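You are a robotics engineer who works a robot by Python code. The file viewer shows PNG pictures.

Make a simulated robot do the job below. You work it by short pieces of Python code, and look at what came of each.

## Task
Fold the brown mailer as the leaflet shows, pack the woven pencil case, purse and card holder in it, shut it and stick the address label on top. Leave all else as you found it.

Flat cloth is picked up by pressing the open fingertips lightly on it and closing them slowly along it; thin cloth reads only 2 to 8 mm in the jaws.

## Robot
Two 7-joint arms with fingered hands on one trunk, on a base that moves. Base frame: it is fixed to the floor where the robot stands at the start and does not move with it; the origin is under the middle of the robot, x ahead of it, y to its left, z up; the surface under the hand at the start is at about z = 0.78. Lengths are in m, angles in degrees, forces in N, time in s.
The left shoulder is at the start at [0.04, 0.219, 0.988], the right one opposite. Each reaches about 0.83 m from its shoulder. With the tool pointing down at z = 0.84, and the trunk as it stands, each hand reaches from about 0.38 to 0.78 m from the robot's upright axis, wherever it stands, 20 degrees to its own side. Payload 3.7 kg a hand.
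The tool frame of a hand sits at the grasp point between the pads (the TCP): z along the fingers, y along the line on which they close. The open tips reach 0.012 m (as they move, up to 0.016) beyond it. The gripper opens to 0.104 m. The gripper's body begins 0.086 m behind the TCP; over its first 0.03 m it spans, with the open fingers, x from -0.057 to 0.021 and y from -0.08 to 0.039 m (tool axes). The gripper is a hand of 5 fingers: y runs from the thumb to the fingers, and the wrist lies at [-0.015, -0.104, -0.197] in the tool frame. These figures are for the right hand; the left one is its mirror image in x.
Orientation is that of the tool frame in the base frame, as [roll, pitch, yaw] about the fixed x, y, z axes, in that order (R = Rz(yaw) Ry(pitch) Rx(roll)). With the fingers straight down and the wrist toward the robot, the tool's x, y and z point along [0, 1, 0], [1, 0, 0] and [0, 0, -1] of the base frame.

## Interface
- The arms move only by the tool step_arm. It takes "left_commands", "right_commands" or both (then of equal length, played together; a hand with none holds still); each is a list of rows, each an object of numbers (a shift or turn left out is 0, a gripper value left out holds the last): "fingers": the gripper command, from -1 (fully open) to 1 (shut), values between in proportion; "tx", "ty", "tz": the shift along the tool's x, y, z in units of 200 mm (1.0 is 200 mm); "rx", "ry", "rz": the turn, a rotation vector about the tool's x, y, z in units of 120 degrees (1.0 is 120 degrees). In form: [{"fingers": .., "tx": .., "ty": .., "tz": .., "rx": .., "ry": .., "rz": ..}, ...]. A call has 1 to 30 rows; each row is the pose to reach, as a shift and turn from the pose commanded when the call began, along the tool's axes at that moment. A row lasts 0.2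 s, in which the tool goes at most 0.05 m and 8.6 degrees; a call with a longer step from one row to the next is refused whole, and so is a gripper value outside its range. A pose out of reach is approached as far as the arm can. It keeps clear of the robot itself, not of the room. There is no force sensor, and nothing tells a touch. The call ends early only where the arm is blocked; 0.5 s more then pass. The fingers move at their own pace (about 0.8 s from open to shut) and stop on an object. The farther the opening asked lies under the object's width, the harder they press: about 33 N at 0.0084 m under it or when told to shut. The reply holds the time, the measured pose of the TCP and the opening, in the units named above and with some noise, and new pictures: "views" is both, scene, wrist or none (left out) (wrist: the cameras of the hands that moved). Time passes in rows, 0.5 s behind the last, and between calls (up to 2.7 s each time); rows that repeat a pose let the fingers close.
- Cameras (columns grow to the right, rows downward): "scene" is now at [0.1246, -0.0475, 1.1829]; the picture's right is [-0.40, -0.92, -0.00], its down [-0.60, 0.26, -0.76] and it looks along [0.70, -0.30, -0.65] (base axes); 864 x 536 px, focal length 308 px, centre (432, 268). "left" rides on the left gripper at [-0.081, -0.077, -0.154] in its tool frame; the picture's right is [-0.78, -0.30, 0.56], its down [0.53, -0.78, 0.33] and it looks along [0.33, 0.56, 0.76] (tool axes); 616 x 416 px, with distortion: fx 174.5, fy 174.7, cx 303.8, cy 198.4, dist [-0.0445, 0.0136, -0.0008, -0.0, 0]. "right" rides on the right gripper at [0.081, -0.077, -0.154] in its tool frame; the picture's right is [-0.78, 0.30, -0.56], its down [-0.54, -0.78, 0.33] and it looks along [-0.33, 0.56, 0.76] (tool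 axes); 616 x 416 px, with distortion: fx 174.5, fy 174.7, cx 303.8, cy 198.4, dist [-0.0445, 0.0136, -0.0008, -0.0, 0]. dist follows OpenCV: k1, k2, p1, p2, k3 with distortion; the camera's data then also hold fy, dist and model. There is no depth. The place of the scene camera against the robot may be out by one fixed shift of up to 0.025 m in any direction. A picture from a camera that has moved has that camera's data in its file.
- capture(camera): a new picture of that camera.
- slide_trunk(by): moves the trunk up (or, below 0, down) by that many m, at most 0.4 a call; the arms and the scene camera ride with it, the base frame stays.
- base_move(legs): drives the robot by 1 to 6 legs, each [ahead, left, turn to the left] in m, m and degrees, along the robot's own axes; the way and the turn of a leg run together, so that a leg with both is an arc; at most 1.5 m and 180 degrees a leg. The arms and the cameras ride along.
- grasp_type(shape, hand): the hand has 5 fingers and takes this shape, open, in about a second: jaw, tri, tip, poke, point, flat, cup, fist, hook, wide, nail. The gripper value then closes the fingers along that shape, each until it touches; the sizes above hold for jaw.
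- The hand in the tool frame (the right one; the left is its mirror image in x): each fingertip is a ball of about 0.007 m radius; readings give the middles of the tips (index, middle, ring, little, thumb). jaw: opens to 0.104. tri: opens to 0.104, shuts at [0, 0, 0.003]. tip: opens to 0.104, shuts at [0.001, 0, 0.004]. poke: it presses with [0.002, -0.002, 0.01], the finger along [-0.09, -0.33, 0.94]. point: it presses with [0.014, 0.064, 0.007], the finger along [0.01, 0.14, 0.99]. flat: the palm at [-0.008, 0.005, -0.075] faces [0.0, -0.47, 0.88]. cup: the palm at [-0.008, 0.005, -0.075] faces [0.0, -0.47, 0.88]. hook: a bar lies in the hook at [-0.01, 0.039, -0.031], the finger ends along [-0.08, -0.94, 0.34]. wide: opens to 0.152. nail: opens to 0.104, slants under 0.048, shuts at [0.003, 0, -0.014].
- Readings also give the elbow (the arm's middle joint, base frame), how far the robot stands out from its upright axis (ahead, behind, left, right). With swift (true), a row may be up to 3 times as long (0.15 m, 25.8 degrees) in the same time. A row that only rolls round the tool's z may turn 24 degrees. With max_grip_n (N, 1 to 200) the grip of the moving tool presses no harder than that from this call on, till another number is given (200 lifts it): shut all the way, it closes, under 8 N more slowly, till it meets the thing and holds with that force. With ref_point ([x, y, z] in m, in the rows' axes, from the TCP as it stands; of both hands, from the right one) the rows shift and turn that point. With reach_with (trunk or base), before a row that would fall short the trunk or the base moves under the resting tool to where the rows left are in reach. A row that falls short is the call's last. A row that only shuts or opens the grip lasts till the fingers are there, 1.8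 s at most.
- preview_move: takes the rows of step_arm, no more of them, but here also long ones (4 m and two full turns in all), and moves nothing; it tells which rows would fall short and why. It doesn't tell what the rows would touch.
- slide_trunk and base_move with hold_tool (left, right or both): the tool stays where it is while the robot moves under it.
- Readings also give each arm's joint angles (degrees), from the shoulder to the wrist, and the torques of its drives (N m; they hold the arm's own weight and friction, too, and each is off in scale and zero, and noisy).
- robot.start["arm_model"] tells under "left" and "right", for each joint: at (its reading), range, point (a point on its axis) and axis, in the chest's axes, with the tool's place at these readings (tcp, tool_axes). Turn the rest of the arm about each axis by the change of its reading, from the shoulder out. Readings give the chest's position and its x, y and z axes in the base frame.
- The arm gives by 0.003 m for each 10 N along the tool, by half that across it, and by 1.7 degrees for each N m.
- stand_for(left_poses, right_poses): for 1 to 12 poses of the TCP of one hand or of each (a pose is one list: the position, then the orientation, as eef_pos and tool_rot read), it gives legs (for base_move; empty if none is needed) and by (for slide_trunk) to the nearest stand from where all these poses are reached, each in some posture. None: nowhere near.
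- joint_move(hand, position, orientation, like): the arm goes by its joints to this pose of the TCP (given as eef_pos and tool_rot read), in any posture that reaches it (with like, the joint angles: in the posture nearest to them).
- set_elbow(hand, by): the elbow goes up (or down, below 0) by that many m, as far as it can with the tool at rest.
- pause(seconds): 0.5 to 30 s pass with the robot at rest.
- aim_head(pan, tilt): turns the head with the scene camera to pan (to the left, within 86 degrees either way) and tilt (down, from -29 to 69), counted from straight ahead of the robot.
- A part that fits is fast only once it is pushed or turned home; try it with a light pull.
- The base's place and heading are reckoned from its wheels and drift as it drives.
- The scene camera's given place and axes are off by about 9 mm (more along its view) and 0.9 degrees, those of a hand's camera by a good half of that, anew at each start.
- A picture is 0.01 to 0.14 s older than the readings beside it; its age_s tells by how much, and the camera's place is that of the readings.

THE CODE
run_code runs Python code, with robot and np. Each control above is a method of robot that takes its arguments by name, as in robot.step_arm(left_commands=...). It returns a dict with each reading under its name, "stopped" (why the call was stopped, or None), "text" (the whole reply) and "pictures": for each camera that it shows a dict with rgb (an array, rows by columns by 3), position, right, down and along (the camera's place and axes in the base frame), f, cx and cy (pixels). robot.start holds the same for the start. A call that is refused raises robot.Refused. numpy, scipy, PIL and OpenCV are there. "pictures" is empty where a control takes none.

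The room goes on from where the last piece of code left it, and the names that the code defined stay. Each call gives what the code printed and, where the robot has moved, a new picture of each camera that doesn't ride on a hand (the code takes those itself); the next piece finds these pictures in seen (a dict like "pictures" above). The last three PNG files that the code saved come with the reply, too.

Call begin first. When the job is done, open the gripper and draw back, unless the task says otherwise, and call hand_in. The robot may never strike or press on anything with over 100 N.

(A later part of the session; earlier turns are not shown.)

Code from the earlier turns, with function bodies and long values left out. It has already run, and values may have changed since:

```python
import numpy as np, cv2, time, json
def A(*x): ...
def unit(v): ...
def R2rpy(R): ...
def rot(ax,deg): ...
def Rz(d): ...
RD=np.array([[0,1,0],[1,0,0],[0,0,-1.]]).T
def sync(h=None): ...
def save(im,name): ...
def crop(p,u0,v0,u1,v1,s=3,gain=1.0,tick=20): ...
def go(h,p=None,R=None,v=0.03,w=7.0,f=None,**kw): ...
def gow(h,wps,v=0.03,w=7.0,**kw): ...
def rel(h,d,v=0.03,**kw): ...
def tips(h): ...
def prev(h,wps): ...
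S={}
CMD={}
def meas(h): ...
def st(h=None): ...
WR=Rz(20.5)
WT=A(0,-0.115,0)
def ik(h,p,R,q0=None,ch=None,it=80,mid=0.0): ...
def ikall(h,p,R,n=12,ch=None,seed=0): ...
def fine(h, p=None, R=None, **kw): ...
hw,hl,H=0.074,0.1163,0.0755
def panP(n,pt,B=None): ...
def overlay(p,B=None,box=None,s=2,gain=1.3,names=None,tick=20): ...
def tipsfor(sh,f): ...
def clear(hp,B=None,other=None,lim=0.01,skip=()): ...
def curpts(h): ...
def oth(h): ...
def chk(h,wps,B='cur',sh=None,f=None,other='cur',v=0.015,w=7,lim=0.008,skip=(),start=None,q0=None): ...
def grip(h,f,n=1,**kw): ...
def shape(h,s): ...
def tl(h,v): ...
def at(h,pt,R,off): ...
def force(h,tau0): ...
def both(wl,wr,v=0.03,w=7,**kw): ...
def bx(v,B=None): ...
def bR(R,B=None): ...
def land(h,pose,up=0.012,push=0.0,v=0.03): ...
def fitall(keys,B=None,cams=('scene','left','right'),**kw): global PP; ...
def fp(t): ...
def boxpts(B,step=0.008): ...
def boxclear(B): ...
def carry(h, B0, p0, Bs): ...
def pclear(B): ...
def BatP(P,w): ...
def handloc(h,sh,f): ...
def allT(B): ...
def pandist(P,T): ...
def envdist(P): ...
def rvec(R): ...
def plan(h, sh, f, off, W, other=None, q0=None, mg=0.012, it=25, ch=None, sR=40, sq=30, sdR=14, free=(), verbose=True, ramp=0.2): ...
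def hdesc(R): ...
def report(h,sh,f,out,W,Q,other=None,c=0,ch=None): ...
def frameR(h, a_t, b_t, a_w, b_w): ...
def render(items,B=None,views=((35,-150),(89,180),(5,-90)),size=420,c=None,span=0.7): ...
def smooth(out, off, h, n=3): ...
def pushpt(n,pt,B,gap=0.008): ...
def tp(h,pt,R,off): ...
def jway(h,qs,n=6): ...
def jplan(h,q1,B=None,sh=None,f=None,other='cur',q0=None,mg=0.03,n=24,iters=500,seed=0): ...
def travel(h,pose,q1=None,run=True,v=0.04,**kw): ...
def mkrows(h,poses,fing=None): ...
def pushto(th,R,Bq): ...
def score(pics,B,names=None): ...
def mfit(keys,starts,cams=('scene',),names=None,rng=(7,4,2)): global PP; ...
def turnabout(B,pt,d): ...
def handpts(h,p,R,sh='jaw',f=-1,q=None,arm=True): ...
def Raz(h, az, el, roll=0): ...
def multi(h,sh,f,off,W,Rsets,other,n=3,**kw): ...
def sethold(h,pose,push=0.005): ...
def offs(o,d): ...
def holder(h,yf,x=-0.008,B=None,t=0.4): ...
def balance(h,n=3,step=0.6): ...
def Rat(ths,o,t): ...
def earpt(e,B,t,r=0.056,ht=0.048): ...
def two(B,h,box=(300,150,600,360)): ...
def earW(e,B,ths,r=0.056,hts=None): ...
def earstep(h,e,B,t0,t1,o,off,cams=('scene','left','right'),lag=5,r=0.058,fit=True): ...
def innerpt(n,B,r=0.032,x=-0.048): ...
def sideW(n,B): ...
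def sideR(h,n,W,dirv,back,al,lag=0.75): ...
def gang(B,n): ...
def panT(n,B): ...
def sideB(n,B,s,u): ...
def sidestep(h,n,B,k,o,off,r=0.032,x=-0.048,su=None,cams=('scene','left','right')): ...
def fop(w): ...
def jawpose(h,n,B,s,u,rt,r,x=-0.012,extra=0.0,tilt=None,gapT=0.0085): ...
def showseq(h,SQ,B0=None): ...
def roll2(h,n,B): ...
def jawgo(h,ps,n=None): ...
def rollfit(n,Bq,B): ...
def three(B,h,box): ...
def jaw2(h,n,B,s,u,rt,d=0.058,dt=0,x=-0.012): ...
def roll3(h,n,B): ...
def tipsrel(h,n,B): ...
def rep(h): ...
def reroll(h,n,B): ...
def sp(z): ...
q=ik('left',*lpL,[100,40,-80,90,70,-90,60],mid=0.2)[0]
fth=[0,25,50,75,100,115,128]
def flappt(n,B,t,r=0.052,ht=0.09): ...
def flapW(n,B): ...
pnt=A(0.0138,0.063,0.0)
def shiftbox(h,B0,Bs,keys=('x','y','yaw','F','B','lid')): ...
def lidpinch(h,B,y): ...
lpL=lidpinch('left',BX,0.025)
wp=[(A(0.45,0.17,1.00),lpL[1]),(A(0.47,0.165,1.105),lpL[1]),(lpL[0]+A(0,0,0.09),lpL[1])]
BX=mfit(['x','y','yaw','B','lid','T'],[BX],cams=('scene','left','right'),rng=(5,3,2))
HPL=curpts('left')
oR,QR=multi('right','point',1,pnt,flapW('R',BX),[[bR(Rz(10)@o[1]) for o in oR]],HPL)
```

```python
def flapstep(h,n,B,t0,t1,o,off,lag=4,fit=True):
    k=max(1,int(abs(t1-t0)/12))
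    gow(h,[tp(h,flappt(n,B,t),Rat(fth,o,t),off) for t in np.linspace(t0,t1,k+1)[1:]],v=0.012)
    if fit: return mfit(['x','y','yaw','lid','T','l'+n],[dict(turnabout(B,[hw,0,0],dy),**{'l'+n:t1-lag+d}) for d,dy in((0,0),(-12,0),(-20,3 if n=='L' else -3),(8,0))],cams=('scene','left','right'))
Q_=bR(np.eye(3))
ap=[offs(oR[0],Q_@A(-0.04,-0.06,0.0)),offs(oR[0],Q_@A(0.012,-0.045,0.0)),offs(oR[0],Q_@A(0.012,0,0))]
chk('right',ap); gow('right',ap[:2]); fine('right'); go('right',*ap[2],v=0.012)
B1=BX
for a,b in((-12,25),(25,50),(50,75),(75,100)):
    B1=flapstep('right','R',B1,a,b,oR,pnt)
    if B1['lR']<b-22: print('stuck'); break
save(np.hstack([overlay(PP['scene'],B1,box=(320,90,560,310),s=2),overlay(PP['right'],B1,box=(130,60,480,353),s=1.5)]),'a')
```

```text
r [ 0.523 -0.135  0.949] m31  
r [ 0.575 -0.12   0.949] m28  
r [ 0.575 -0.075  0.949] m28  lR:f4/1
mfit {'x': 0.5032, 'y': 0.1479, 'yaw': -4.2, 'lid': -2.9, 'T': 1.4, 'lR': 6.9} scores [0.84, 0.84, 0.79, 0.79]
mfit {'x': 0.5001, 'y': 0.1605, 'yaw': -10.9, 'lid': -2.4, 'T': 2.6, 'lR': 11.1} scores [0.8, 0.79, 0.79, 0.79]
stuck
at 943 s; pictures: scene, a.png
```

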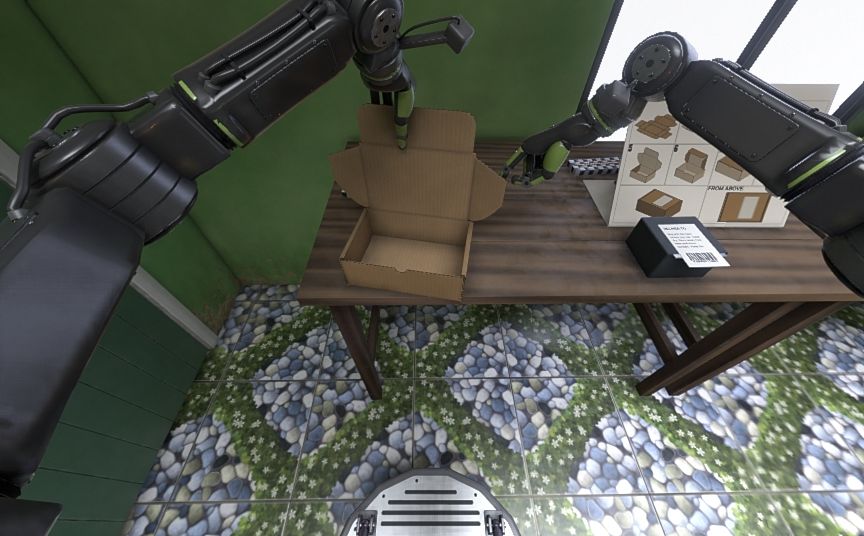

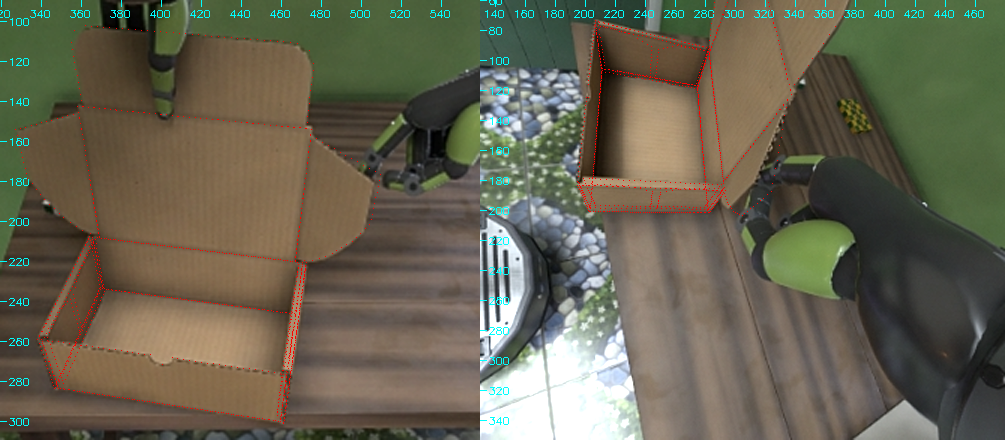

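```python
rel('right',bR(np.eye(3),B1)@A(0.02,-0.005,0),v=0.01); rel('right',[0,-0.04,0])
B1=mfit(['x','y','yaw','lid','T','lR'],[dict(turnabout(B1,[hw,0.025,0],d),lR=3) for d in(0,3,6,9)],cams=('scene','left','right')); rep('left')
d=2-B1['yaw']; go('left',None,Rz(min(d,10))@CMD['left'][1],w=3)
B1=mfit(['x','y','yaw','lid','T','lR'],[turnabout(B1,[hw,0.025,0],k*min(d,10)) for k in(0.5,0.75,1)],cams=('scene','left','right'))
tau0=A(S['left_joint torques']); z0=meas('left')[0][2]
for k in range(4):
    rel('left',[0,0,-0.0015]); print('%.1f'%((meas('left')[0][2]-z0)*1000),np.round(force('left',tau0),1),end=' | ')
rep('left'); BX=mfit(['x','y','yaw','B','lid','T','lR'],[B1],cams=('scene','left','right'),rng=(4,3,2))
```

```text
mfit {'x': 0.4992, 'y': 0.1442, 'yaw': -0.7, 'lid': -4.7, 'T': 0.9, 'lR': 1.5} scores [0.78, 0.78, 0.75, 0.67]
[ 0.0056  0.0053  0.0027 -0.0072] 0.0001 [-1.6  0.3 -1.3]
mfit {'x': 0.4967, 'y': 0.1389, 'yaw': 1.7, 'lid': -6.1, 'T': 2.1, 'lR': 1.4} scores [0.76, 0.76, 0.76]
-0.5 [1.  0.8 2. ] | -0.2 [ 8.1 -2.5  4.8] | -0.4 [ 2.9 -0.3  7. ] | -1.8 [1.3 1.7 8.7] | [ 0.0056  0.0053  0.0033 -0.0075] 0.0001 [ 0.5 -0.5  2.5]
mfit {'x': 0.4967, 'y': 0.1386, 'yaw': 2.3, 'B': 87.4, 'lid': -3.7, 'T': 1.3, 'lR': 3.8} scores [0.72]
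at 948 s; pictures: scene
```

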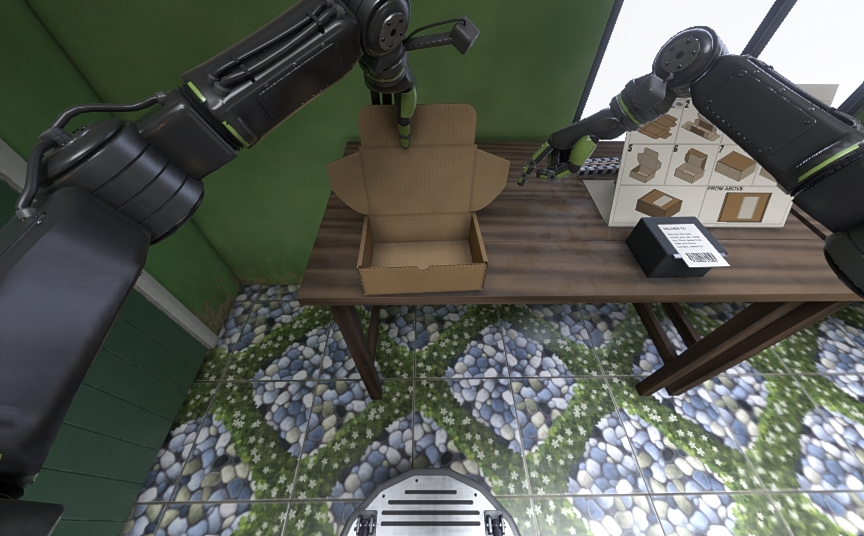

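```python
st()
print(BX)
B1=mfit(['x','y','z','yaw','pitch','F','B','lid','T','lR','lL'],[BX,dict(BX,pitch=2),dict(BX,pitch=4,z=0.785)],cams=('scene','left','right'))
save(overlay(PP['scene'],B1,s=2.5),'a'); save(np.hstack([overlay(PP['left'],B1,box=(0,0,616,416),s=1.5),overlay(PP['right'],B1,box=(0,0,616,416),s=1.5)]),'b'); save(PP['scene']['rgb'],'c')
```

```text
left p [0.592  0.1655 1.0101] err [ 0.5 -0.5  2.5] deg 0.4 w 0.0001 jaw q [ 89  14 -68  68  53 -84  47] el [0.3  0.39 1.12]
right p [ 0.5247 -0.1034  0.9529] err [-1.4  2.3  1.5] deg 0.4 w 0.0 point q [ 84  40 -71  64 103 -78 -26] el [ 0.23 -0.29  1.1 ]
{'x': 0.49666875442030284, 'y': 0.1385873842558071, 'yaw': 2.341122963009932, 'F': 88.82018652722796, 'z': 0.7812, 'pitch': 0, 'eFL': 90, 'eFR': 90, 'B': 87.39869341891179, 'lid': -3.662923733415295, 'eBR': 90, 'eBL': 90, 'sL': 90, 'uL': 90, 'pL': 0, 'iL': 0, 'sR': 90, 'uR': 90, 'roll': 0, 'T': 1.284327163278682, 'lL': 0, 'lR': 3.7940210773587304}
mfit {'x': 0.4964, 'y': 0.138, 'z': 0.7846, 'yaw': 2.4, 'pitch': 3.2, 'F': 89.4, 'B': 89.4, 'lid': -2.5, 'T': 1.8, 'lR': 5.0, 'lL': 1.8} scores [0.82, 0.82, 0.81]
at 948 s; pictures: a.png, b.png, c.png
```

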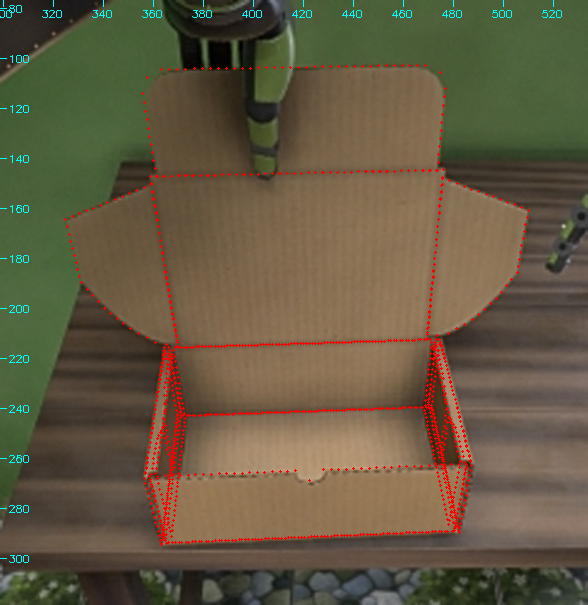

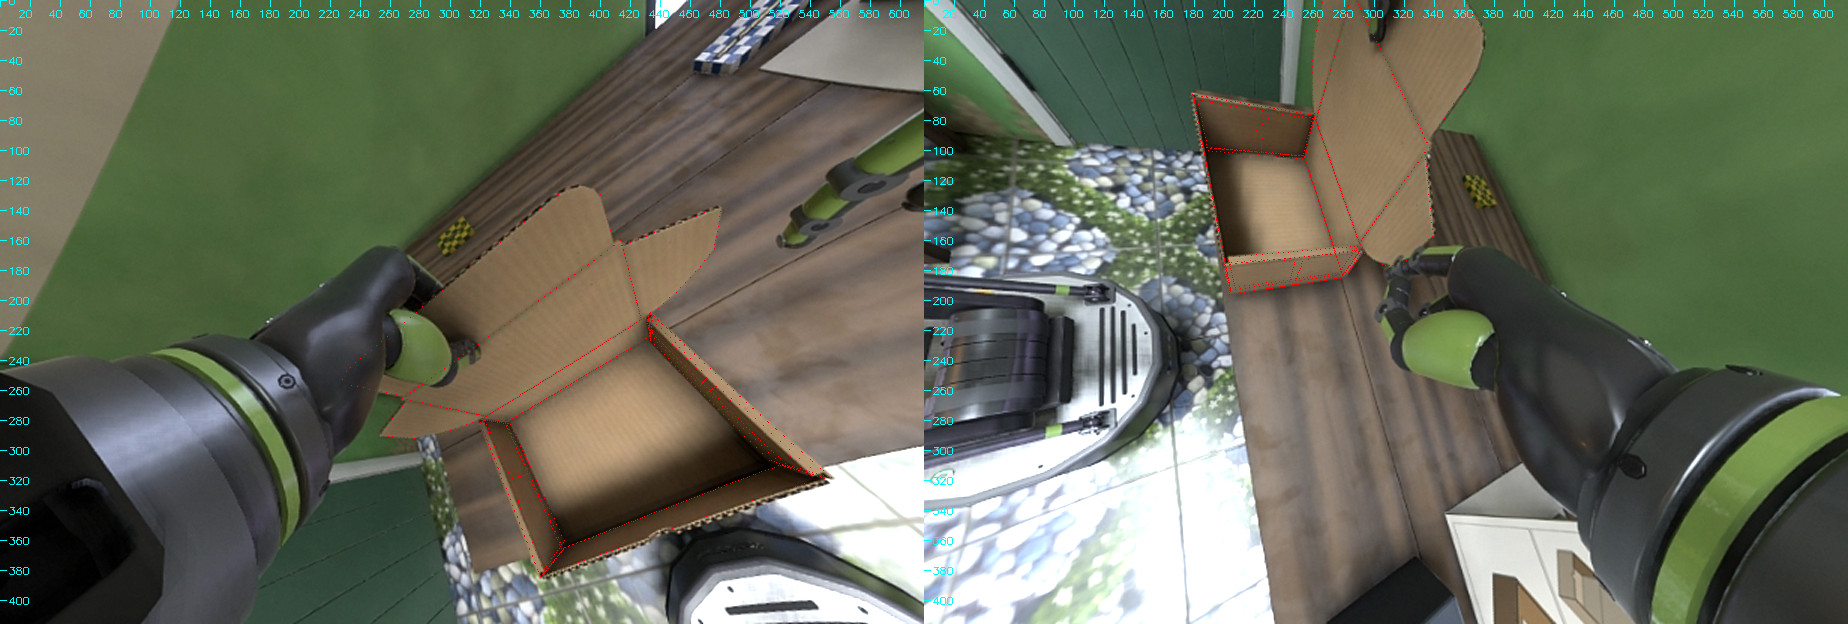

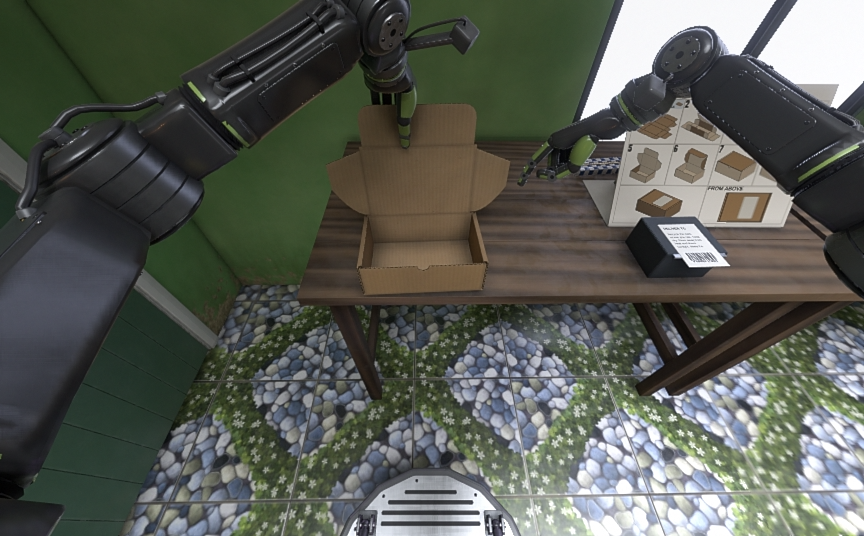

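```python
BX=B1
oR,QR=multi('right','point',1,pnt,flapW('R',BX),[[o[1] for o in oR]],curpts('left'))
Q=bR(np.eye(3),BX)
chk('right',[offs(oR[0],Q@A(0.012,-0.045,0)),offs(oR[0],Q@A(0.012,0,0)),oR[0]])
print(tips('right')[0], flappt('R',BX,0))
```

```text
costs [np.float64(6.3)]
cost 6.3
[ 0.568 -0.07   0.951] axis az89 el-65, y [ 0.7  0.7 -0.2] q [ 89  22 -71  32 103 -86 -32]  lR:f0/1
[ 0.546 -0.071  0.95 ] axis az85 el-63, y [ 0.6  0.8 -0.1] q [ 87  32 -75  50 108 -80 -26]  lR:f0/0
[ 0.525 -0.06   0.953] axis az82 el-64, y [ 0.7  0.7 -0.1] q [ 87  36 -76  62 106 -77 -19]  lR:f0/-1
[ 0.511 -0.042  0.954] axis az78 el-64, y [ 0.7  0.7 -0.1] q [ 87  38 -76  71 104 -74 -14]  lR:f0/-1
[ 0.506 -0.021  0.954] axis az74 el-64, y [ 0.7  0.8 -0.1] q [ 86  38 -77  76 102 -71 -10]  lR:f0/-2
[ 0.508 -0.007  0.952] axis az70 el-63, y [ 0.7  0.8 -0.1] q [ 86  38 -77  77 100 -68  -9]  lR:f0/-2
[0.512 0.004 0.951] axis az68 el-62, y [ 0.6  0.8 -0. ] q [ 86  37 -77  77  99 -67  -9]  lR:f0/-2
r [ 0.582 -0.115  0.951] m5 IKERR 0.007 [ 92.  14. -59.   8.  90. -91. -47.] 
r [ 0.58  -0.07   0.951] m5 IKERR 0.004 [ 89.  14. -57.  17.  88. -90. -39.] lR:f4/3
r [ 0.568 -0.07   0.951] m25  lR:f4/1
[ 0.553  -0.0461  0.9499] [ 0.5997 -0.0147  0.9444]
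at 948 s; pictures: none, as the robot has not moved
```

```python
wps=[offs(oR[0],Q@A(-0.012,-0.035,0)),offs(oR[0],Q@A(0.004,-0.028,0)),offs(oR[0],Q@A(0.004,0,0)),oR[0]]
chk('right',wps)
print(prev('right',wps)[:400])
```

```text
r [ 0.557 -0.106  0.951] m25  
r [ 0.573 -0.098  0.951] m18  
r [ 0.572 -0.07   0.951] m23  lR:f4/0
r [ 0.568 -0.07   0.951] m26  lR:f4/1
every row is in reach
right fingertips at the last pose, as now bent (base frame): [[0.598, -0.114, 0.945], [0.565, -0.178, 1.003], [0.571, -0.193, 1.005], [0.576, -0.204, 1.005], [0.578, -0.13, 0.977]]
at 948 s; pictures: scene
```

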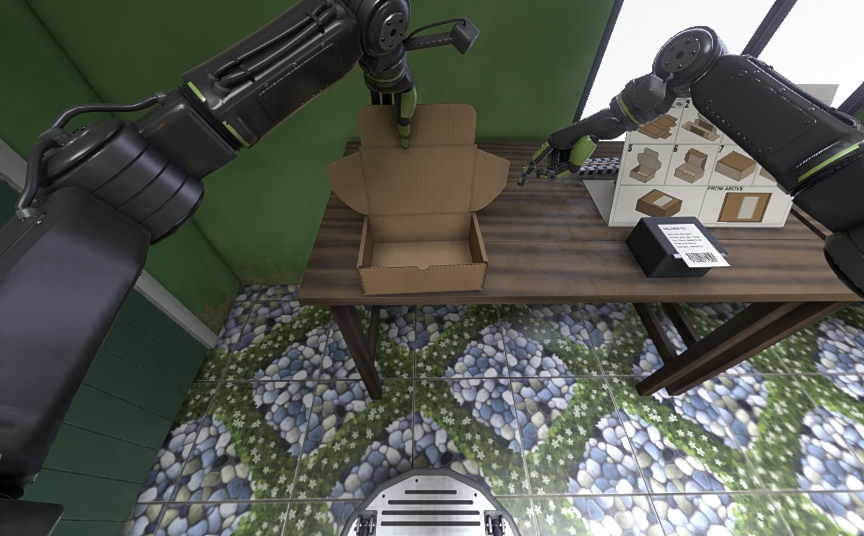

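```python
print(WT,R2rpy(WR))
gow('right',wps,v=0.015)
B1=flapstep('right','R',BX,0,50,oR,pnt)
st()
save(np.hstack([overlay(PP['scene'],B1,s=2,box=(300,90,560,300)),overlay(PP['left'],B1,box=(250,100,560,380),s=1.5)]),'a')
```

```text
[ 0.0005 -0.1133  0.    ] [ 0.      0.     20.2537]
mfit {'x': 0.4836, 'y': 0.1475, 'yaw': -4.2, 'lid': -6.1, 'T': 3.9, 'lR': 21.7} scores [0.83, 0.83, 0.83, 0.83]
left p [0.5901 0.1628 1.01  ] err [-1.4 -3.1  2.4] deg 0.8 w 0.0001 jaw q [ 89  13 -68  68  53 -84  47] el [0.3  0.4  1.12]
right p [ 0.5276 -0.0593  0.9548] err [2.3 1.  1.6] deg 0.3 w 0.0965 point q [ 84  35 -69  62 101 -80 -18] el [ 0.25 -0.26  1.1 ]
at 951 s; pictures: scene, a.png
```

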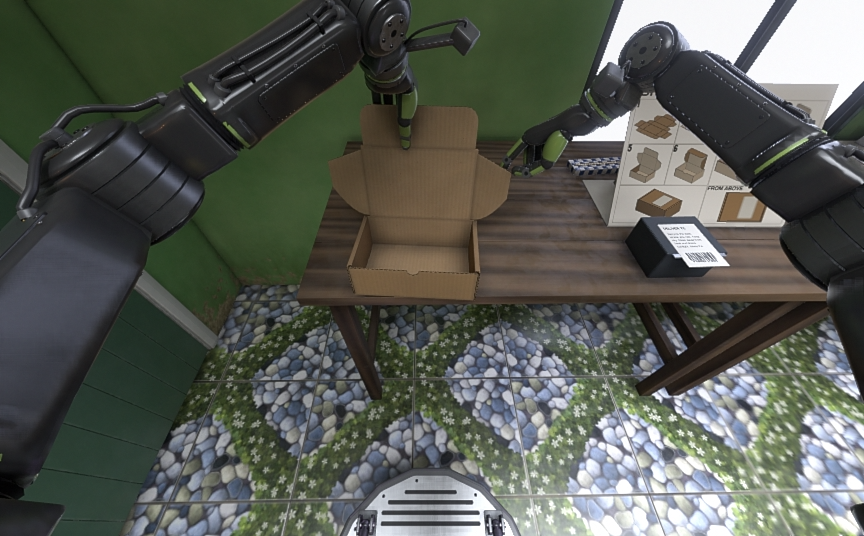

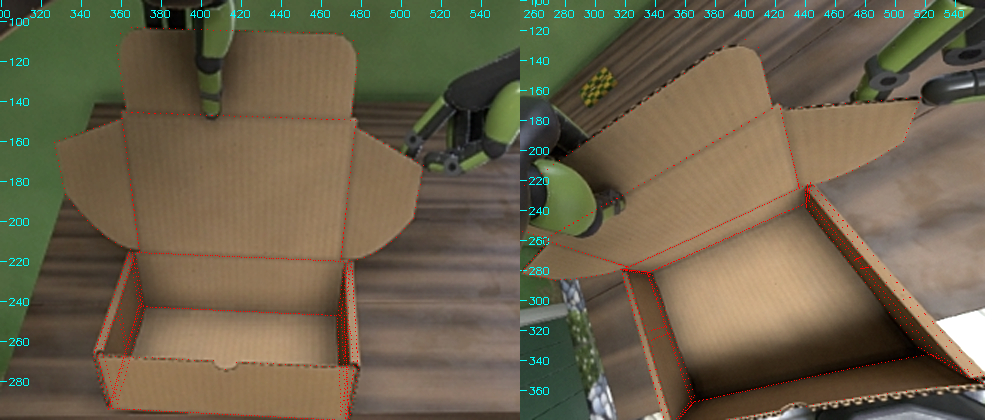

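```python
BX=B1
gow('right',[offs(CMD['right'],A(0.02,-0.02,0)),offs(CMD['right'],A(0.01,-0.06,0)),offs(CMD['right'],A(-0.04,-0.09,0.0))],v=0.02)
BX=mfit(['x','y','z','yaw','pitch','B','lid','T','lR','lL'],[BX,dict(BX,lR=15)],cams=('scene','left','right'))
dT=unit([0,0.785,0.62]); nT=unit([0,-0.62,0.785]); MT=A(-0.011,0.106,-0.0188)
def Rflat(h,az,el,lean=0):
    s=1 if h=='right' else -1; az=az*s
    d=Rz(az)@A(np.cos(np.radians(el)),0,np.sin(np.radians(el))); n=Rz(az)@A(0,s,0)
    return rot(d,-lean*s)@frameR(h,dT,nT,d,n)
P=panP('lR',(hw+H+0.09,-0.171),dict(BX,lR=45)); print(P)
for az in (10,25,40):
    for el in (0,-20,-40,-55):
        R=Rflat('right',az,el); p=at('right',P,R,MT-0.02*dT+0.0075*nT)
        L=ikall('right',p,R,n=10)
        print(az,el,[(np.round(q).astype(int).tolist(),int(m),np.round(e,2).tolist()) for q,m,e in L if q[2]<-20][:2])
```

```text
mfit {'x': 0.4842, 'y': 0.1469, 'z': 0.7857, 'yaw': -3.8, 'pitch': 4.2, 'B': 89.3, 'lid': -4.3, 'T': 2.9, 'lR': 6.8, 'lL': 1.4} scores [0.85, 0.85]
[ 0.5225 -0.0077  0.9519]
10 0 [([57, 53, -87, 122, 142, 46, 12], 21, [0.16, -0.33, 1.0]), ([80, 50, -114, 122, -40, -56, -152], 20, [0.2, -0.32, 1.07])]
10 -20 [([21, 21, -20, 126, 22, -65, 107], 17, [0.11, -0.2, 0.84]), ([109, 45, -130, 126, -5, -47, -152], 16, [0.21, -0.31, 1.18])]
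10 -40 [([50, 35, -39, 119, 43, -79, 129], 25, [0.2, -0.27, 0.95]), ([54, 39, -46, 119, -134, 75, -47], 25, [0.2, -0.28, 0.98])]
10 -55 [([74, 39, -60, 107, -114, 78, -44], 37, [0.23, -0.28, 1.05]), ([76, 40, -63, 107, 67, -76, 137], 35, [0.23, -0.29, 1.06])]
25 0 [([68, 60, -97, 116, -64, -27, -136], 27, [0.14, -0.36, 1.05]), ([56, 60, -82, 116, 120, 21, 36], 27, [0.13, -0.36, 1.02])]
25 -20 [([32, 48, -34, 121, 50, -42, 106], 23, [0.12, -0.32, 0.94]), ([113, 54, -135, 121, -24, -22, -144], 12, [0.17, -0.34, 1.18])]
25 -40 [([93, 56, -93, 114, 73, -39, 125], 29, [0.18, -0.34, 1.12]), ([64, 51, -57, 114, 68, -57, 116], 29, [0.18, -0.33, 1.03])]
25 -55 [([81, 46, -69, 103, 83, -68, 116], 40, [0.22, -0.31, 1.08]), ([77, 45, -64, 103, -99, 71, -64], 40, [0.22, -0.3, 1.07])]
40 0 [([67, 63, -93, 106, 47, 22, 114], 38, [0.13, -0.37, 1.05]), ([76, 62, -104, 106, -124, -25, -72], 38, [0.14, -0.37, 1.07])]
40 -20 [([45, 58, -49, 111, 96, -31, 68], 33, [0.12, -0.36, 1.0]), ([41, 56, -42, 111, -87, 35, -111], 33, [0.12, -0.35, 0.98])]
40 -40 [([66, 54, -59, 106, 92, -54, 87], 37, [0.17, -0.34, 1.04]), ([51, 44, -35, 106, -98, 69, -94], 37, [0.18, -0.31, 0.98])]
40 -55 [([80, 46, -67, 97, 96, -70, 92], 45, [0.21, -0.31, 1.08]), ([76, 45, -62, 97, -87, 73, -87], 42, [0.21, -0.31, 1.07])]
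at 953 s; pictures: scene
```

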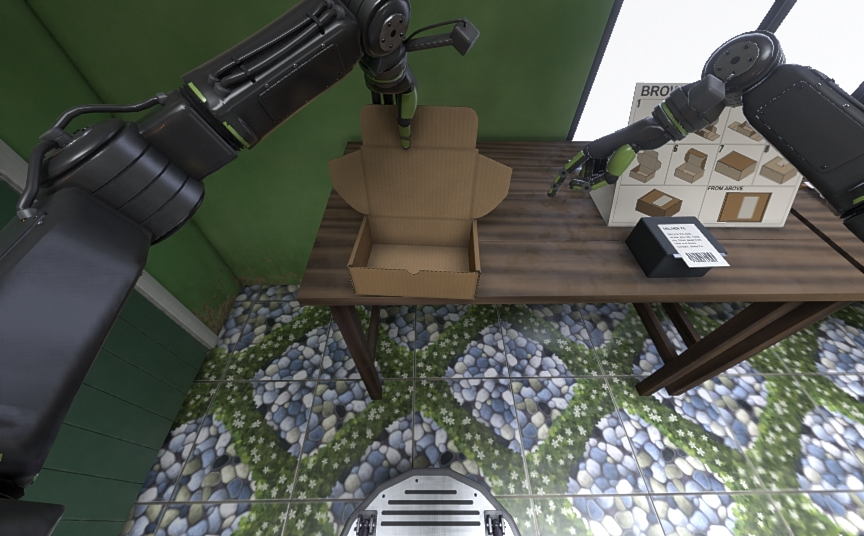

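```python
def flatpose(h,n,B,t,press=0.002,el=-35,s=0.024,ht=0.088):
    sg=1 if n=='L' else -1; Bt=dict(B,**{'l'+n:t}); az=np.interp(t,[0,30,70,90,125],[35,28,12,12,20])
    R=Rflat(h,az+(B['yaw'] if h=='right' else -B['yaw']),el); nw=R@tl(h,nT)
    E=panP('l'+n,(hw+H+ht,sg*0.171),Bt); p=at(h,E,R,MT-s*dT+0.0075*nT)
    # keep the finger ends on the outer face
    tt,RR=panT('l'+n,Bt); Tm=p+tl(h,tipsfor('flat',1)[:2])@R.T; g=(-(Tm-tt)@RR[:,2]).min()
    if g<0.008: p=p-RR[:,2]*(0.008-g)
    return (p+nw*press,R)
q=[64,51,-57,114,68,-57,116]
for t in (7,20,40,60,80,100,115,125):
    ps=flatpose('right','R',BX,t,0); q,ep,er,_=ik('right',*ps,q,mid=0.2); hp=handpts('right',*ps,'flat',1,q)
    tt,RR=panT('lR',dict(BX,lR=t)); L=(ps[0]+tipsfor('flat',1)[:3]@ps[1].T-tt)@RR
    print(t,np.round(ps[0],3),np.round(q).astype(int),'%.4f'%ep,clear(hp,dict(BX,lR=t),curpts('left'),0.012),np.round(np.c_[L[:,0]-hw-H,-L[:,1]-0.105,L[:,2]]*1000).astype(int).tolist())
ims=[]
for t in (20,120):
    ps=flatpose('right','R',BX,t,0); q,ep,er,_=ik('right',*ps,q,mid=0.2)
    ims.append(render([handpts('right',*ps,'flat',1,q),curpts('left')],dict(BX,lR=t),c=(0.5,0.05,0.97),span=0.6))
save(np.vstack(ims),'a')
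```

```text
7 [0.495 0.018 0.98 ] [ 59  51 -53 105  77 -49  96] 0.0000 {'lR': ('f0', -3)} [[103, 56, -21], [78, 59, -22], [62, 71, -8]]
20 [0.483 0.026 0.982] [ 55  51 -50 110  69 -51 105] 0.0000 {'lR': ('f0', -3)} [[103, 53, -19], [78, 55, -20], [62, 69, -9]]
40 [0.47  0.045 0.986] [ 48  45 -42 117  54 -62 117] 0.0000 {'lR': ('f0', -3)} [[103, 49, -16], [78, 50, -17], [62, 67, -9]]
60 [0.465 0.071 0.988] [ 41  30 -33 122  37 -78 123] 0.0000 {'lR': ('f0', -2)} [[103, 46, -12], [78, 47, -13], [62, 65, -8]]
80 [0.464 0.094 0.989] [ 38  19 -31 123  26 -87 122] 0.0000 {'lR': ('f0', 0)} [[103, 44, -8], [78, 44, -9], [62, 62, -9]]
100 [0.46  0.107 0.989] [ 38  17 -31 123  26 -87 120] 0.0000 {'lR': ('f0', 0)} [[103, 43, -8], [78, 43, -9], [62, 60, -17]]
115 [0.456 0.115 0.989] [ 39  19 -31 122  30 -85 118] 0.0000 {'lR': ('f0', 0)} [[103, 45, -8], [78, 45, -10], [62, 58, -22]]
125 [0.455 0.121 0.989] [ 40  19 -32 121  32 -83 118] 0.0000 {'lR': ('f0', 0)} [[103, 48, -8], [78, 47, -10], [62, 57, -25]]
at 953 s; pictures: a.png
```

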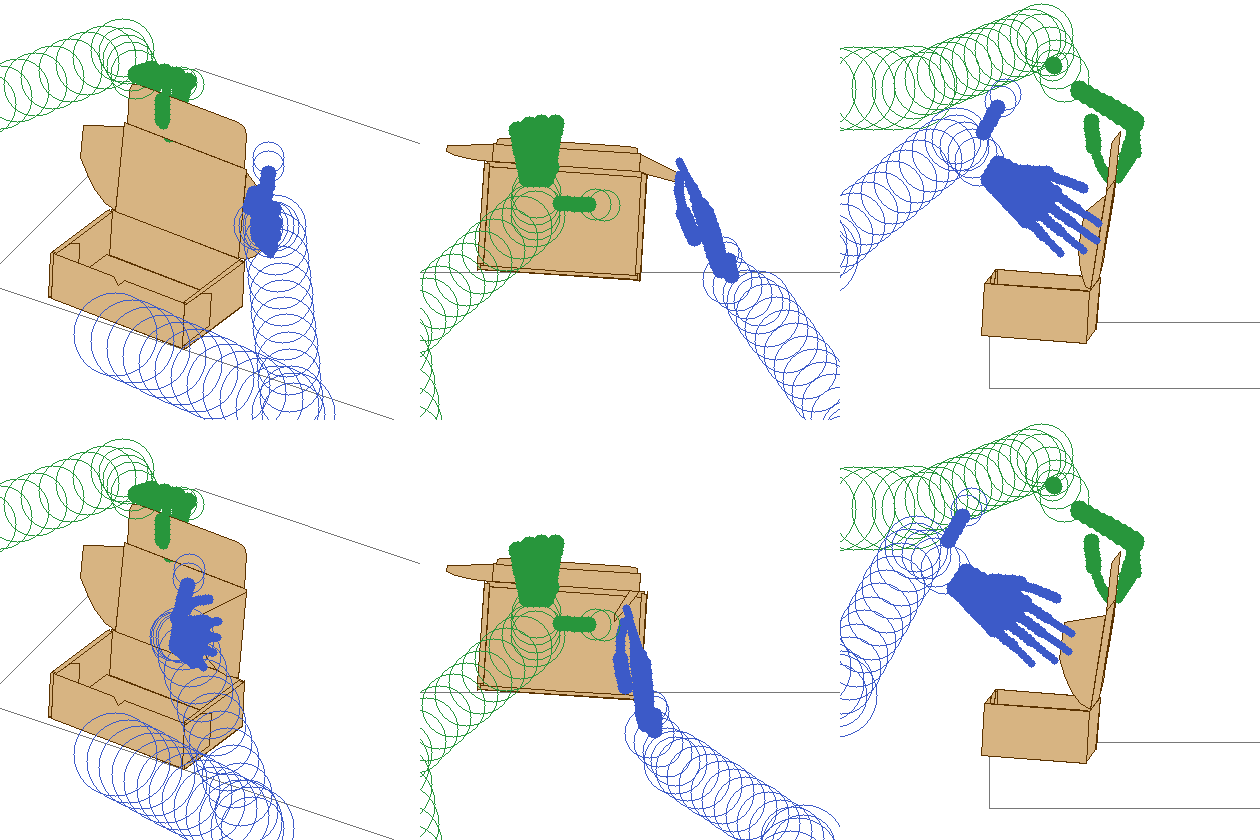

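```python
def flatpose(h,n,B,t,press=0.002,el=-35,ht=0.081):
    sg=1 if n=='L' else -1; Bt=dict(B,**{'l'+n:t}); az=np.interp(t,[0,30,70,90,125],[35,28,16,16,24]); s=np.interp(t,[40,85],[0.024,0.015])
    R=Rflat(h,az+(B['yaw'] if h=='right' else -B['yaw']),el); nw=R@tl(h,nT)
    E=panP('l'+n,(hw+H+ht,sg*0.171),Bt); p=at(h,E,R,MT-s*dT+0.0075*nT)
    tt,RR=panT('l'+n,Bt); Tm=p+tl(h,tipsfor('flat',1)[:2])@R.T; g=(-(Tm-tt)@RR[:,2]).min()
    if g<0.008: p=p-RR[:,2]*(0.008-g)
    return (p+nw*press,R)
def flatstep(h,n,B,t0,t1,press=0.003,lag=5):
    k=max(1,int(abs(t1-t0)/9))
    gow(h,[flatpose(h,n,B,t,press) for t in np.linspace(t0,t1,k+1)[1:]],v=0.01)
    Bn=mfit(['x','y','yaw','pitch','z','lid','T','l'+n],[dict(turnabout(B,[hw,0,0],dy),**{'l'+n:t1-lag+d}) for d,dy in((0,0),(-12,0),(-20,3 if n=='L' else -3),(8,0))],cams=('scene','left','right'))
    p,R=meas(h); print('finger dev',np.round((A(S[h+'_fingertips'])[:4]-tl(h,tipsfor('flat',1)[:4]))@tl(h,nT)*1000,1)); st()
    save(np.hstack([overlay(PP['scene'],Bn,s=2,box=(290,90,560,300)),overlay(PP[oth(h)],Bn,box=(250,100,560,380) if h=='right' else (50,100,360,380),s=1.5)]),'a')
    return Bn
rel('right',[-0.03,-0.02,0.03])
shape('right','flat'); print(S['right_fingertips'])
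ps=flatpose('right','R',BX,7,-0.04); q1=ik('right',*ps,[59,51,-53,105,77,-49,96],mid=0.2)[0]
travel('right',ps,q1)
st('right')
go('right',*flatpose('right','R',BX,7,0.0),v=0.012)
B1=flatstep('right','R',BX,7,45)
```

```text
[[0.0117, 0.0953, -0.0224], [-0.0108, 0.104, -0.0153], [-0.0327, 0.0878, -0.0143], [-0.055, 0.0664, -0.0261], [0.0424, 0.056, -0.0469]]
jplan cost 0.8 worst 0.004
right p [ 0.5122 -0.0165  0.9742] err [-1.1 -0.2  1.1] deg 0.1 w 0.0 flat q [ 68  56 -66  99  89 -42  87] el [ 0.17 -0.35  1.05]
mfit {'x': 0.4749, 'y': 0.1414, 'yaw': 0.6, 'pitch': 7.2, 'z': 0.7848, 'lid': -4.7, 'T': -5.8, 'lR': 49.1} scores [0.48, 0.48, 0.48, 0.42]
finger dev [ 2.4 -0.   0.4 -0.9]
left p [0.5904 0.1658 1.0058] err [-1.1 -0.2 -1.8] deg 0.4 w 0.0001 jaw q [ 89  14 -69  68  53 -84  48] el [0.3  0.4  1.11]
right p [0.4635 0.0526 0.98  ] err [-0.5 -0.   0.2] deg 0.2 w 0.0962 flat q [ 65  52 -66 119  52 -50 132] el [ 0.17 -0.33  1.03]
at 962 s; pictures: scene, a.png
```

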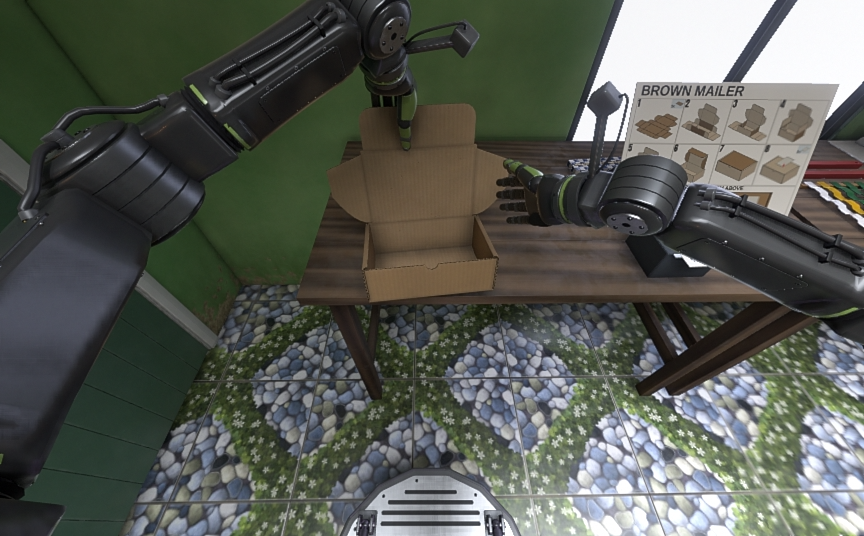

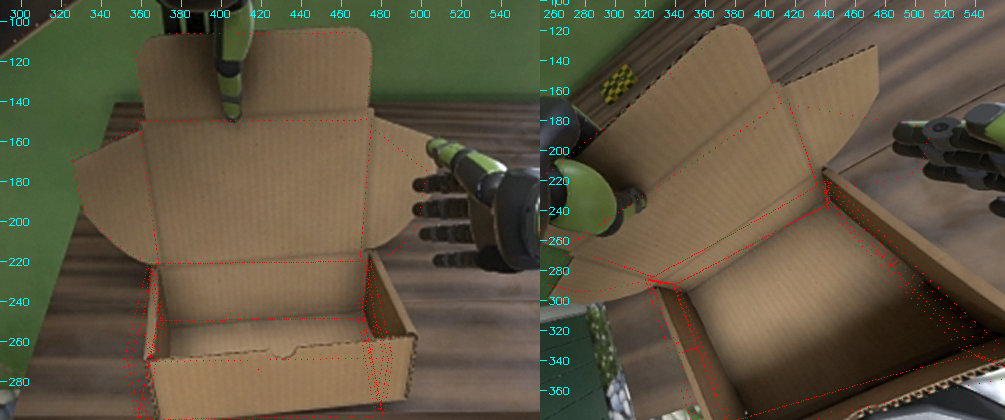

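```python
B1=mfit(['x','y','z','yaw','pitch','roll','B','lid','T','lR','lL'],[dict(turnabout(BX,[hw,0,0],dy),lR=l,lid=ld,pitch=pt,z=0.7812+0.0013*pt) for dy in(8,12,16) for l in (0,10) for ld,pt in ((-8,0),(-2,0),(-8,4))],cams=None,rng=(10,7,4,2))
save(np.hstack([overlay(PP['scene'],B1,s=2,box=(290,90,560,320)),overlay(PP['left'],B1,box=(200,80,600,387),s=1.5)]),'a'); save(overlay(PP['right'],B1,box=(0,0,616,416),s=2),'b')
print(S['left_fingertips'],S['right_fingertips'])
```

```text
mfit {'x': 0.4716, 'y': 0.1261, 'z': 0.7936, 'yaw': 6.7, 'pitch': 10.8, 'roll': 0.2, 'B': 88.6, 'lid': -0.6, 'T': 2.6, 'lR': 6.5, 'lL': 2.2} scores [0.79, 0.79, 0.79, 0.79]
[[-0.0051, 0.0063, 0.0048], [0.011, 0.0043, 0.004], [0.0268, 0.0032, -0.0012], [0.0422, 0.0025, -0.0125], [-0.0009, -0.0052, 0.0014]] [[0.012, 0.096, -0.0236], [-0.0095, 0.1057, -0.0191], [-0.0326, 0.0973, -0.0242], [-0.0544, 0.0767, -0.036], [0.0399, 0.0572, -0.0463]]
at 962 s; pictures: a.png, b.png
```

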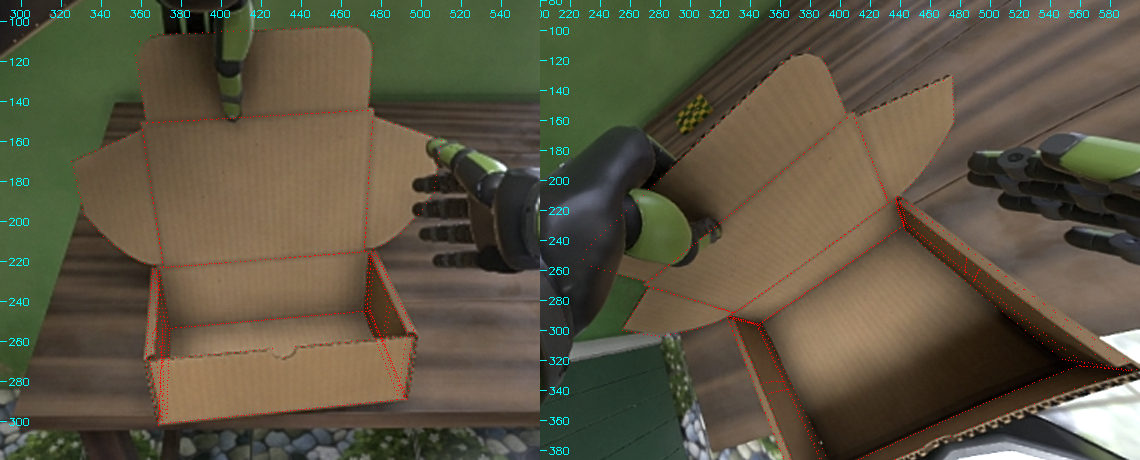

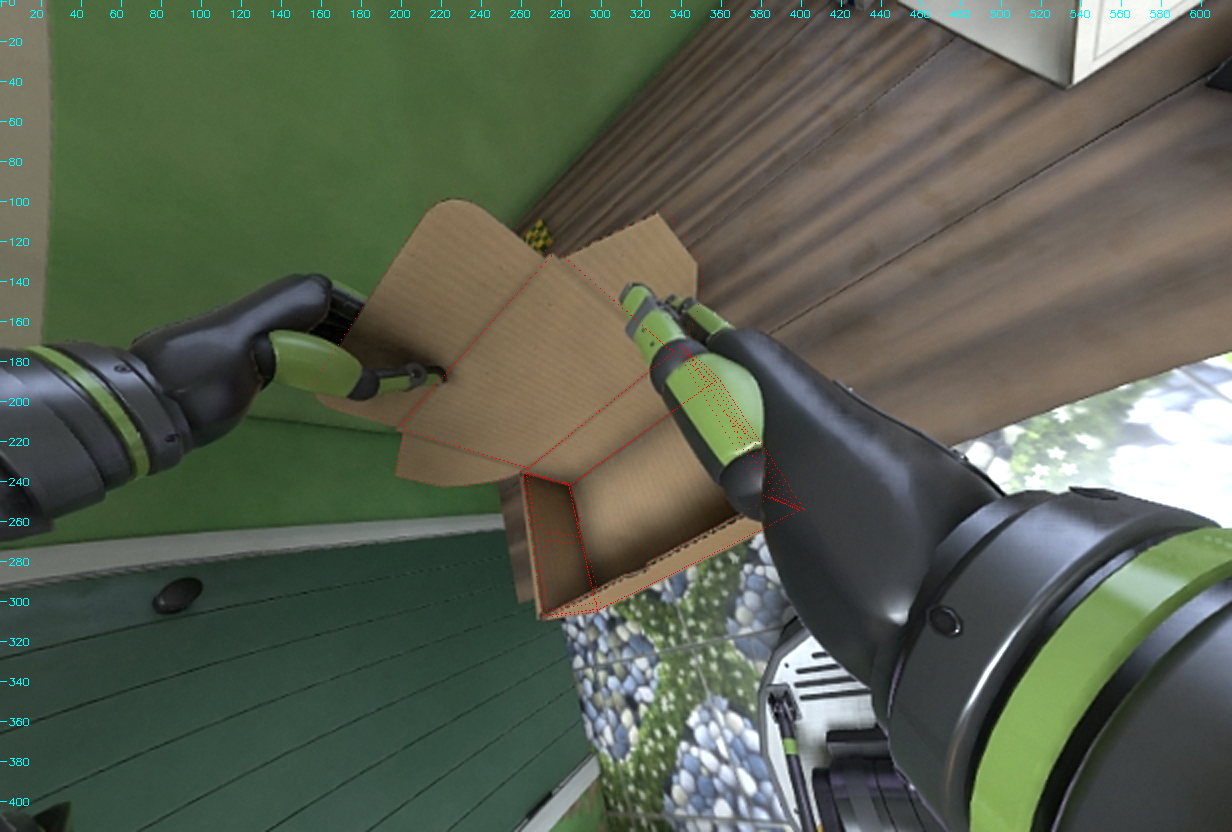

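```python
BX=B1
rel('right',[-0.02,-0.07,0],v=0.02)
rel('left',[-0.004,0,0.010],v=0.003)
def refit(B=None,keys=('x','y','z','yaw','pitch','B','lid','T','lR','lL'),starts=None,rng=(10,6,3,2),box=(290,90,560,320),h='left'):
    B=B or BX; Bn=mfit(list(keys),starts or [B],cams=('scene','left','right'),rng=rng)
    save(np.hstack([overlay(PP['scene'],Bn,s=460/(box[3]-box[1]),box=box),overlay(PP[h],Bn,box=(200,80,600,387) if h=='left' else (16,80,416,387),s=1.499)[:460]]),'a'); return Bn
def hang(B,pitch,dyaw=0,lid=None,pin=(0.3065,0.025)):
    # the box with another pitch and yaw, its pinched point kept in x and y, its lowest edge on the table
    P=panP('T',pin,B); B2=dict(B,pitch=pitch,yaw=B['yaw']+dyaw,z=0.7812+hw*abs(np.sin(np.radians(pitch))),lid=B['lid'] if lid is None else lid); d=P-panP('T',pin,B2)
    return dict(B2,x=B2['x']+d[0],y=B2['y']+d[1])
B1=refit(starts=[hang(BX,p) for p in (10,7,4,1,-2)]); st('left')
```

```text
mfit {'x': 0.5087, 'y': 0.1375, 'z': 0.784, 'yaw': 5.3, 'pitch': -0.5, 'B': 89.0, 'lid': -1.8, 'T': 0.7, 'lR': 7.2, 'lL': 1.2} scores [0.82, 0.82, 0.82, 0.81]
left p [0.5882 0.1652 1.0173] err [ 0.7 -0.7 -0.3] deg 0.2 w 0.0001 jaw q [ 89  14 -68  68  53 -85  48] el [0.3  0.39 1.12]
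at 965 s; pictures: scene, a.png
```

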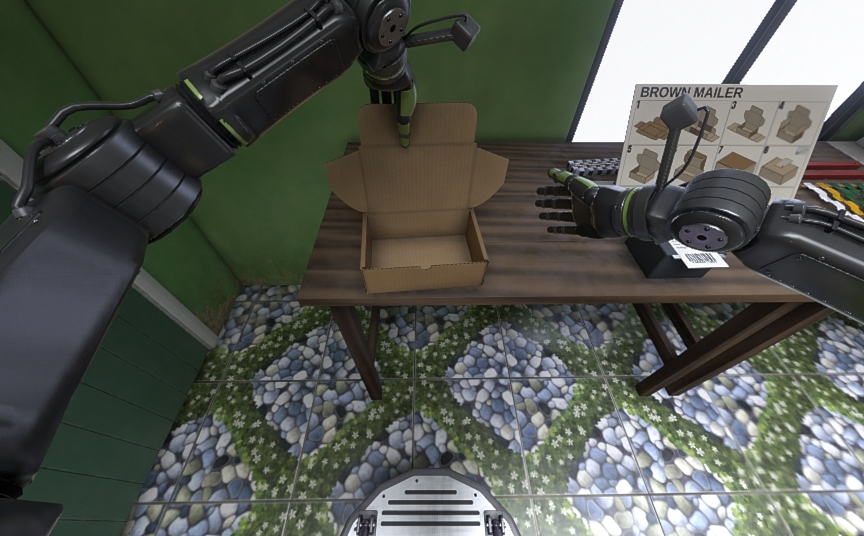

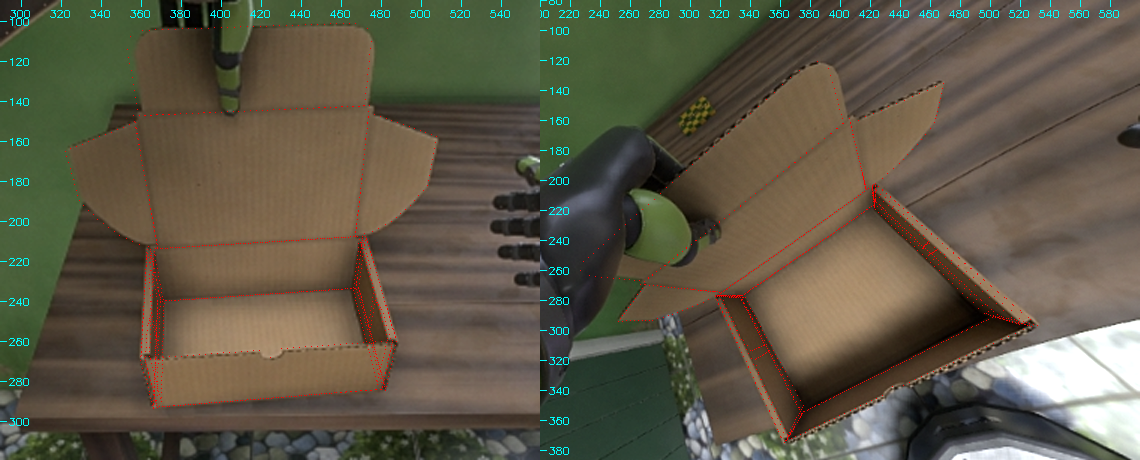

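```python
rel('left',[0,0,-0.0035],v=0.003)
BX=refit(dict(B1,z=0.7812,pitch=0),rng=(5,3,2))
def flatpose(h,n,B,t,press=0.002,el=-35,ht=0.081,az=None,s=None):
    sg=1 if n=='L' else -1; Bt=dict(B,**{'l'+n:t})
    if az is None: az=np.interp(t,[0,30,70,90,125],[32,26,16,16,24])
    if s is None: s=np.interp(t,[40,85],[0.034,0.016])
    R=Rflat(h,az+(B['yaw'] if h=='right' else -B['yaw']),el); nw=R@tl(h,nT)
    E=panP('l'+n,(hw+H+ht,sg*0.171),Bt); p=at(h,E,R,MT-s*dT+0.0075*nT)
    tt,RR=panT('l'+n,Bt); Tm=p+tl(h,tipsfor('flat',1)[:2])@R.T; g=(-(Tm-tt)@RR[:,2]).min()
    if g<0.008: p=p-RR[:,2]*(0.008-g)
    return (p+nw*press,R)
wps=[flatpose('right','R',BX,7,-0.05),flatpose('right','R',BX,7,-0.006)]
chk('right',wps,f=1)
gow('right',wps,v=0.015)
B1=refit(rng=(5,3,2)); print(S['right_fingertips'])
save(np.hstack([crop(PP['right'],240,20,440,220,3,1.3,0),crop(PP['left'],400,80,600,280,3,1.3,0)]),'b')
```

```text
mfit {'x': 0.5064, 'y': 0.136, 'z': 0.7818, 'yaw': 5.3, 'pitch': -0.1, 'B': 89.2, 'lid': -1.8, 'T': -0.1, 'lR': 5.6, 'lL': 1.2} scores [0.82]
r [ 0.559 -0.024  0.969] m26  
r [0.533 0.012 0.969] m55  lR:f0/3
mfit {'x': 0.5077, 'y': 0.1366, 'z': 0.7813, 'yaw': 4.5, 'pitch': -0.5, 'B': 89.8, 'lid': -2.7, 'T': -0.2, 'lR': 4.8, 'lL': 0.8} scores [0.83]
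[[0.012, 0.096, -0.0236], [-0.0095, 0.1057, -0.0191], [-0.0326, 0.0973, -0.0242], [-0.0544, 0.0767, -0.036], [0.0399, 0.0572, -0.0463]]
at 969 s; pictures: scene, a.png, b.png
```

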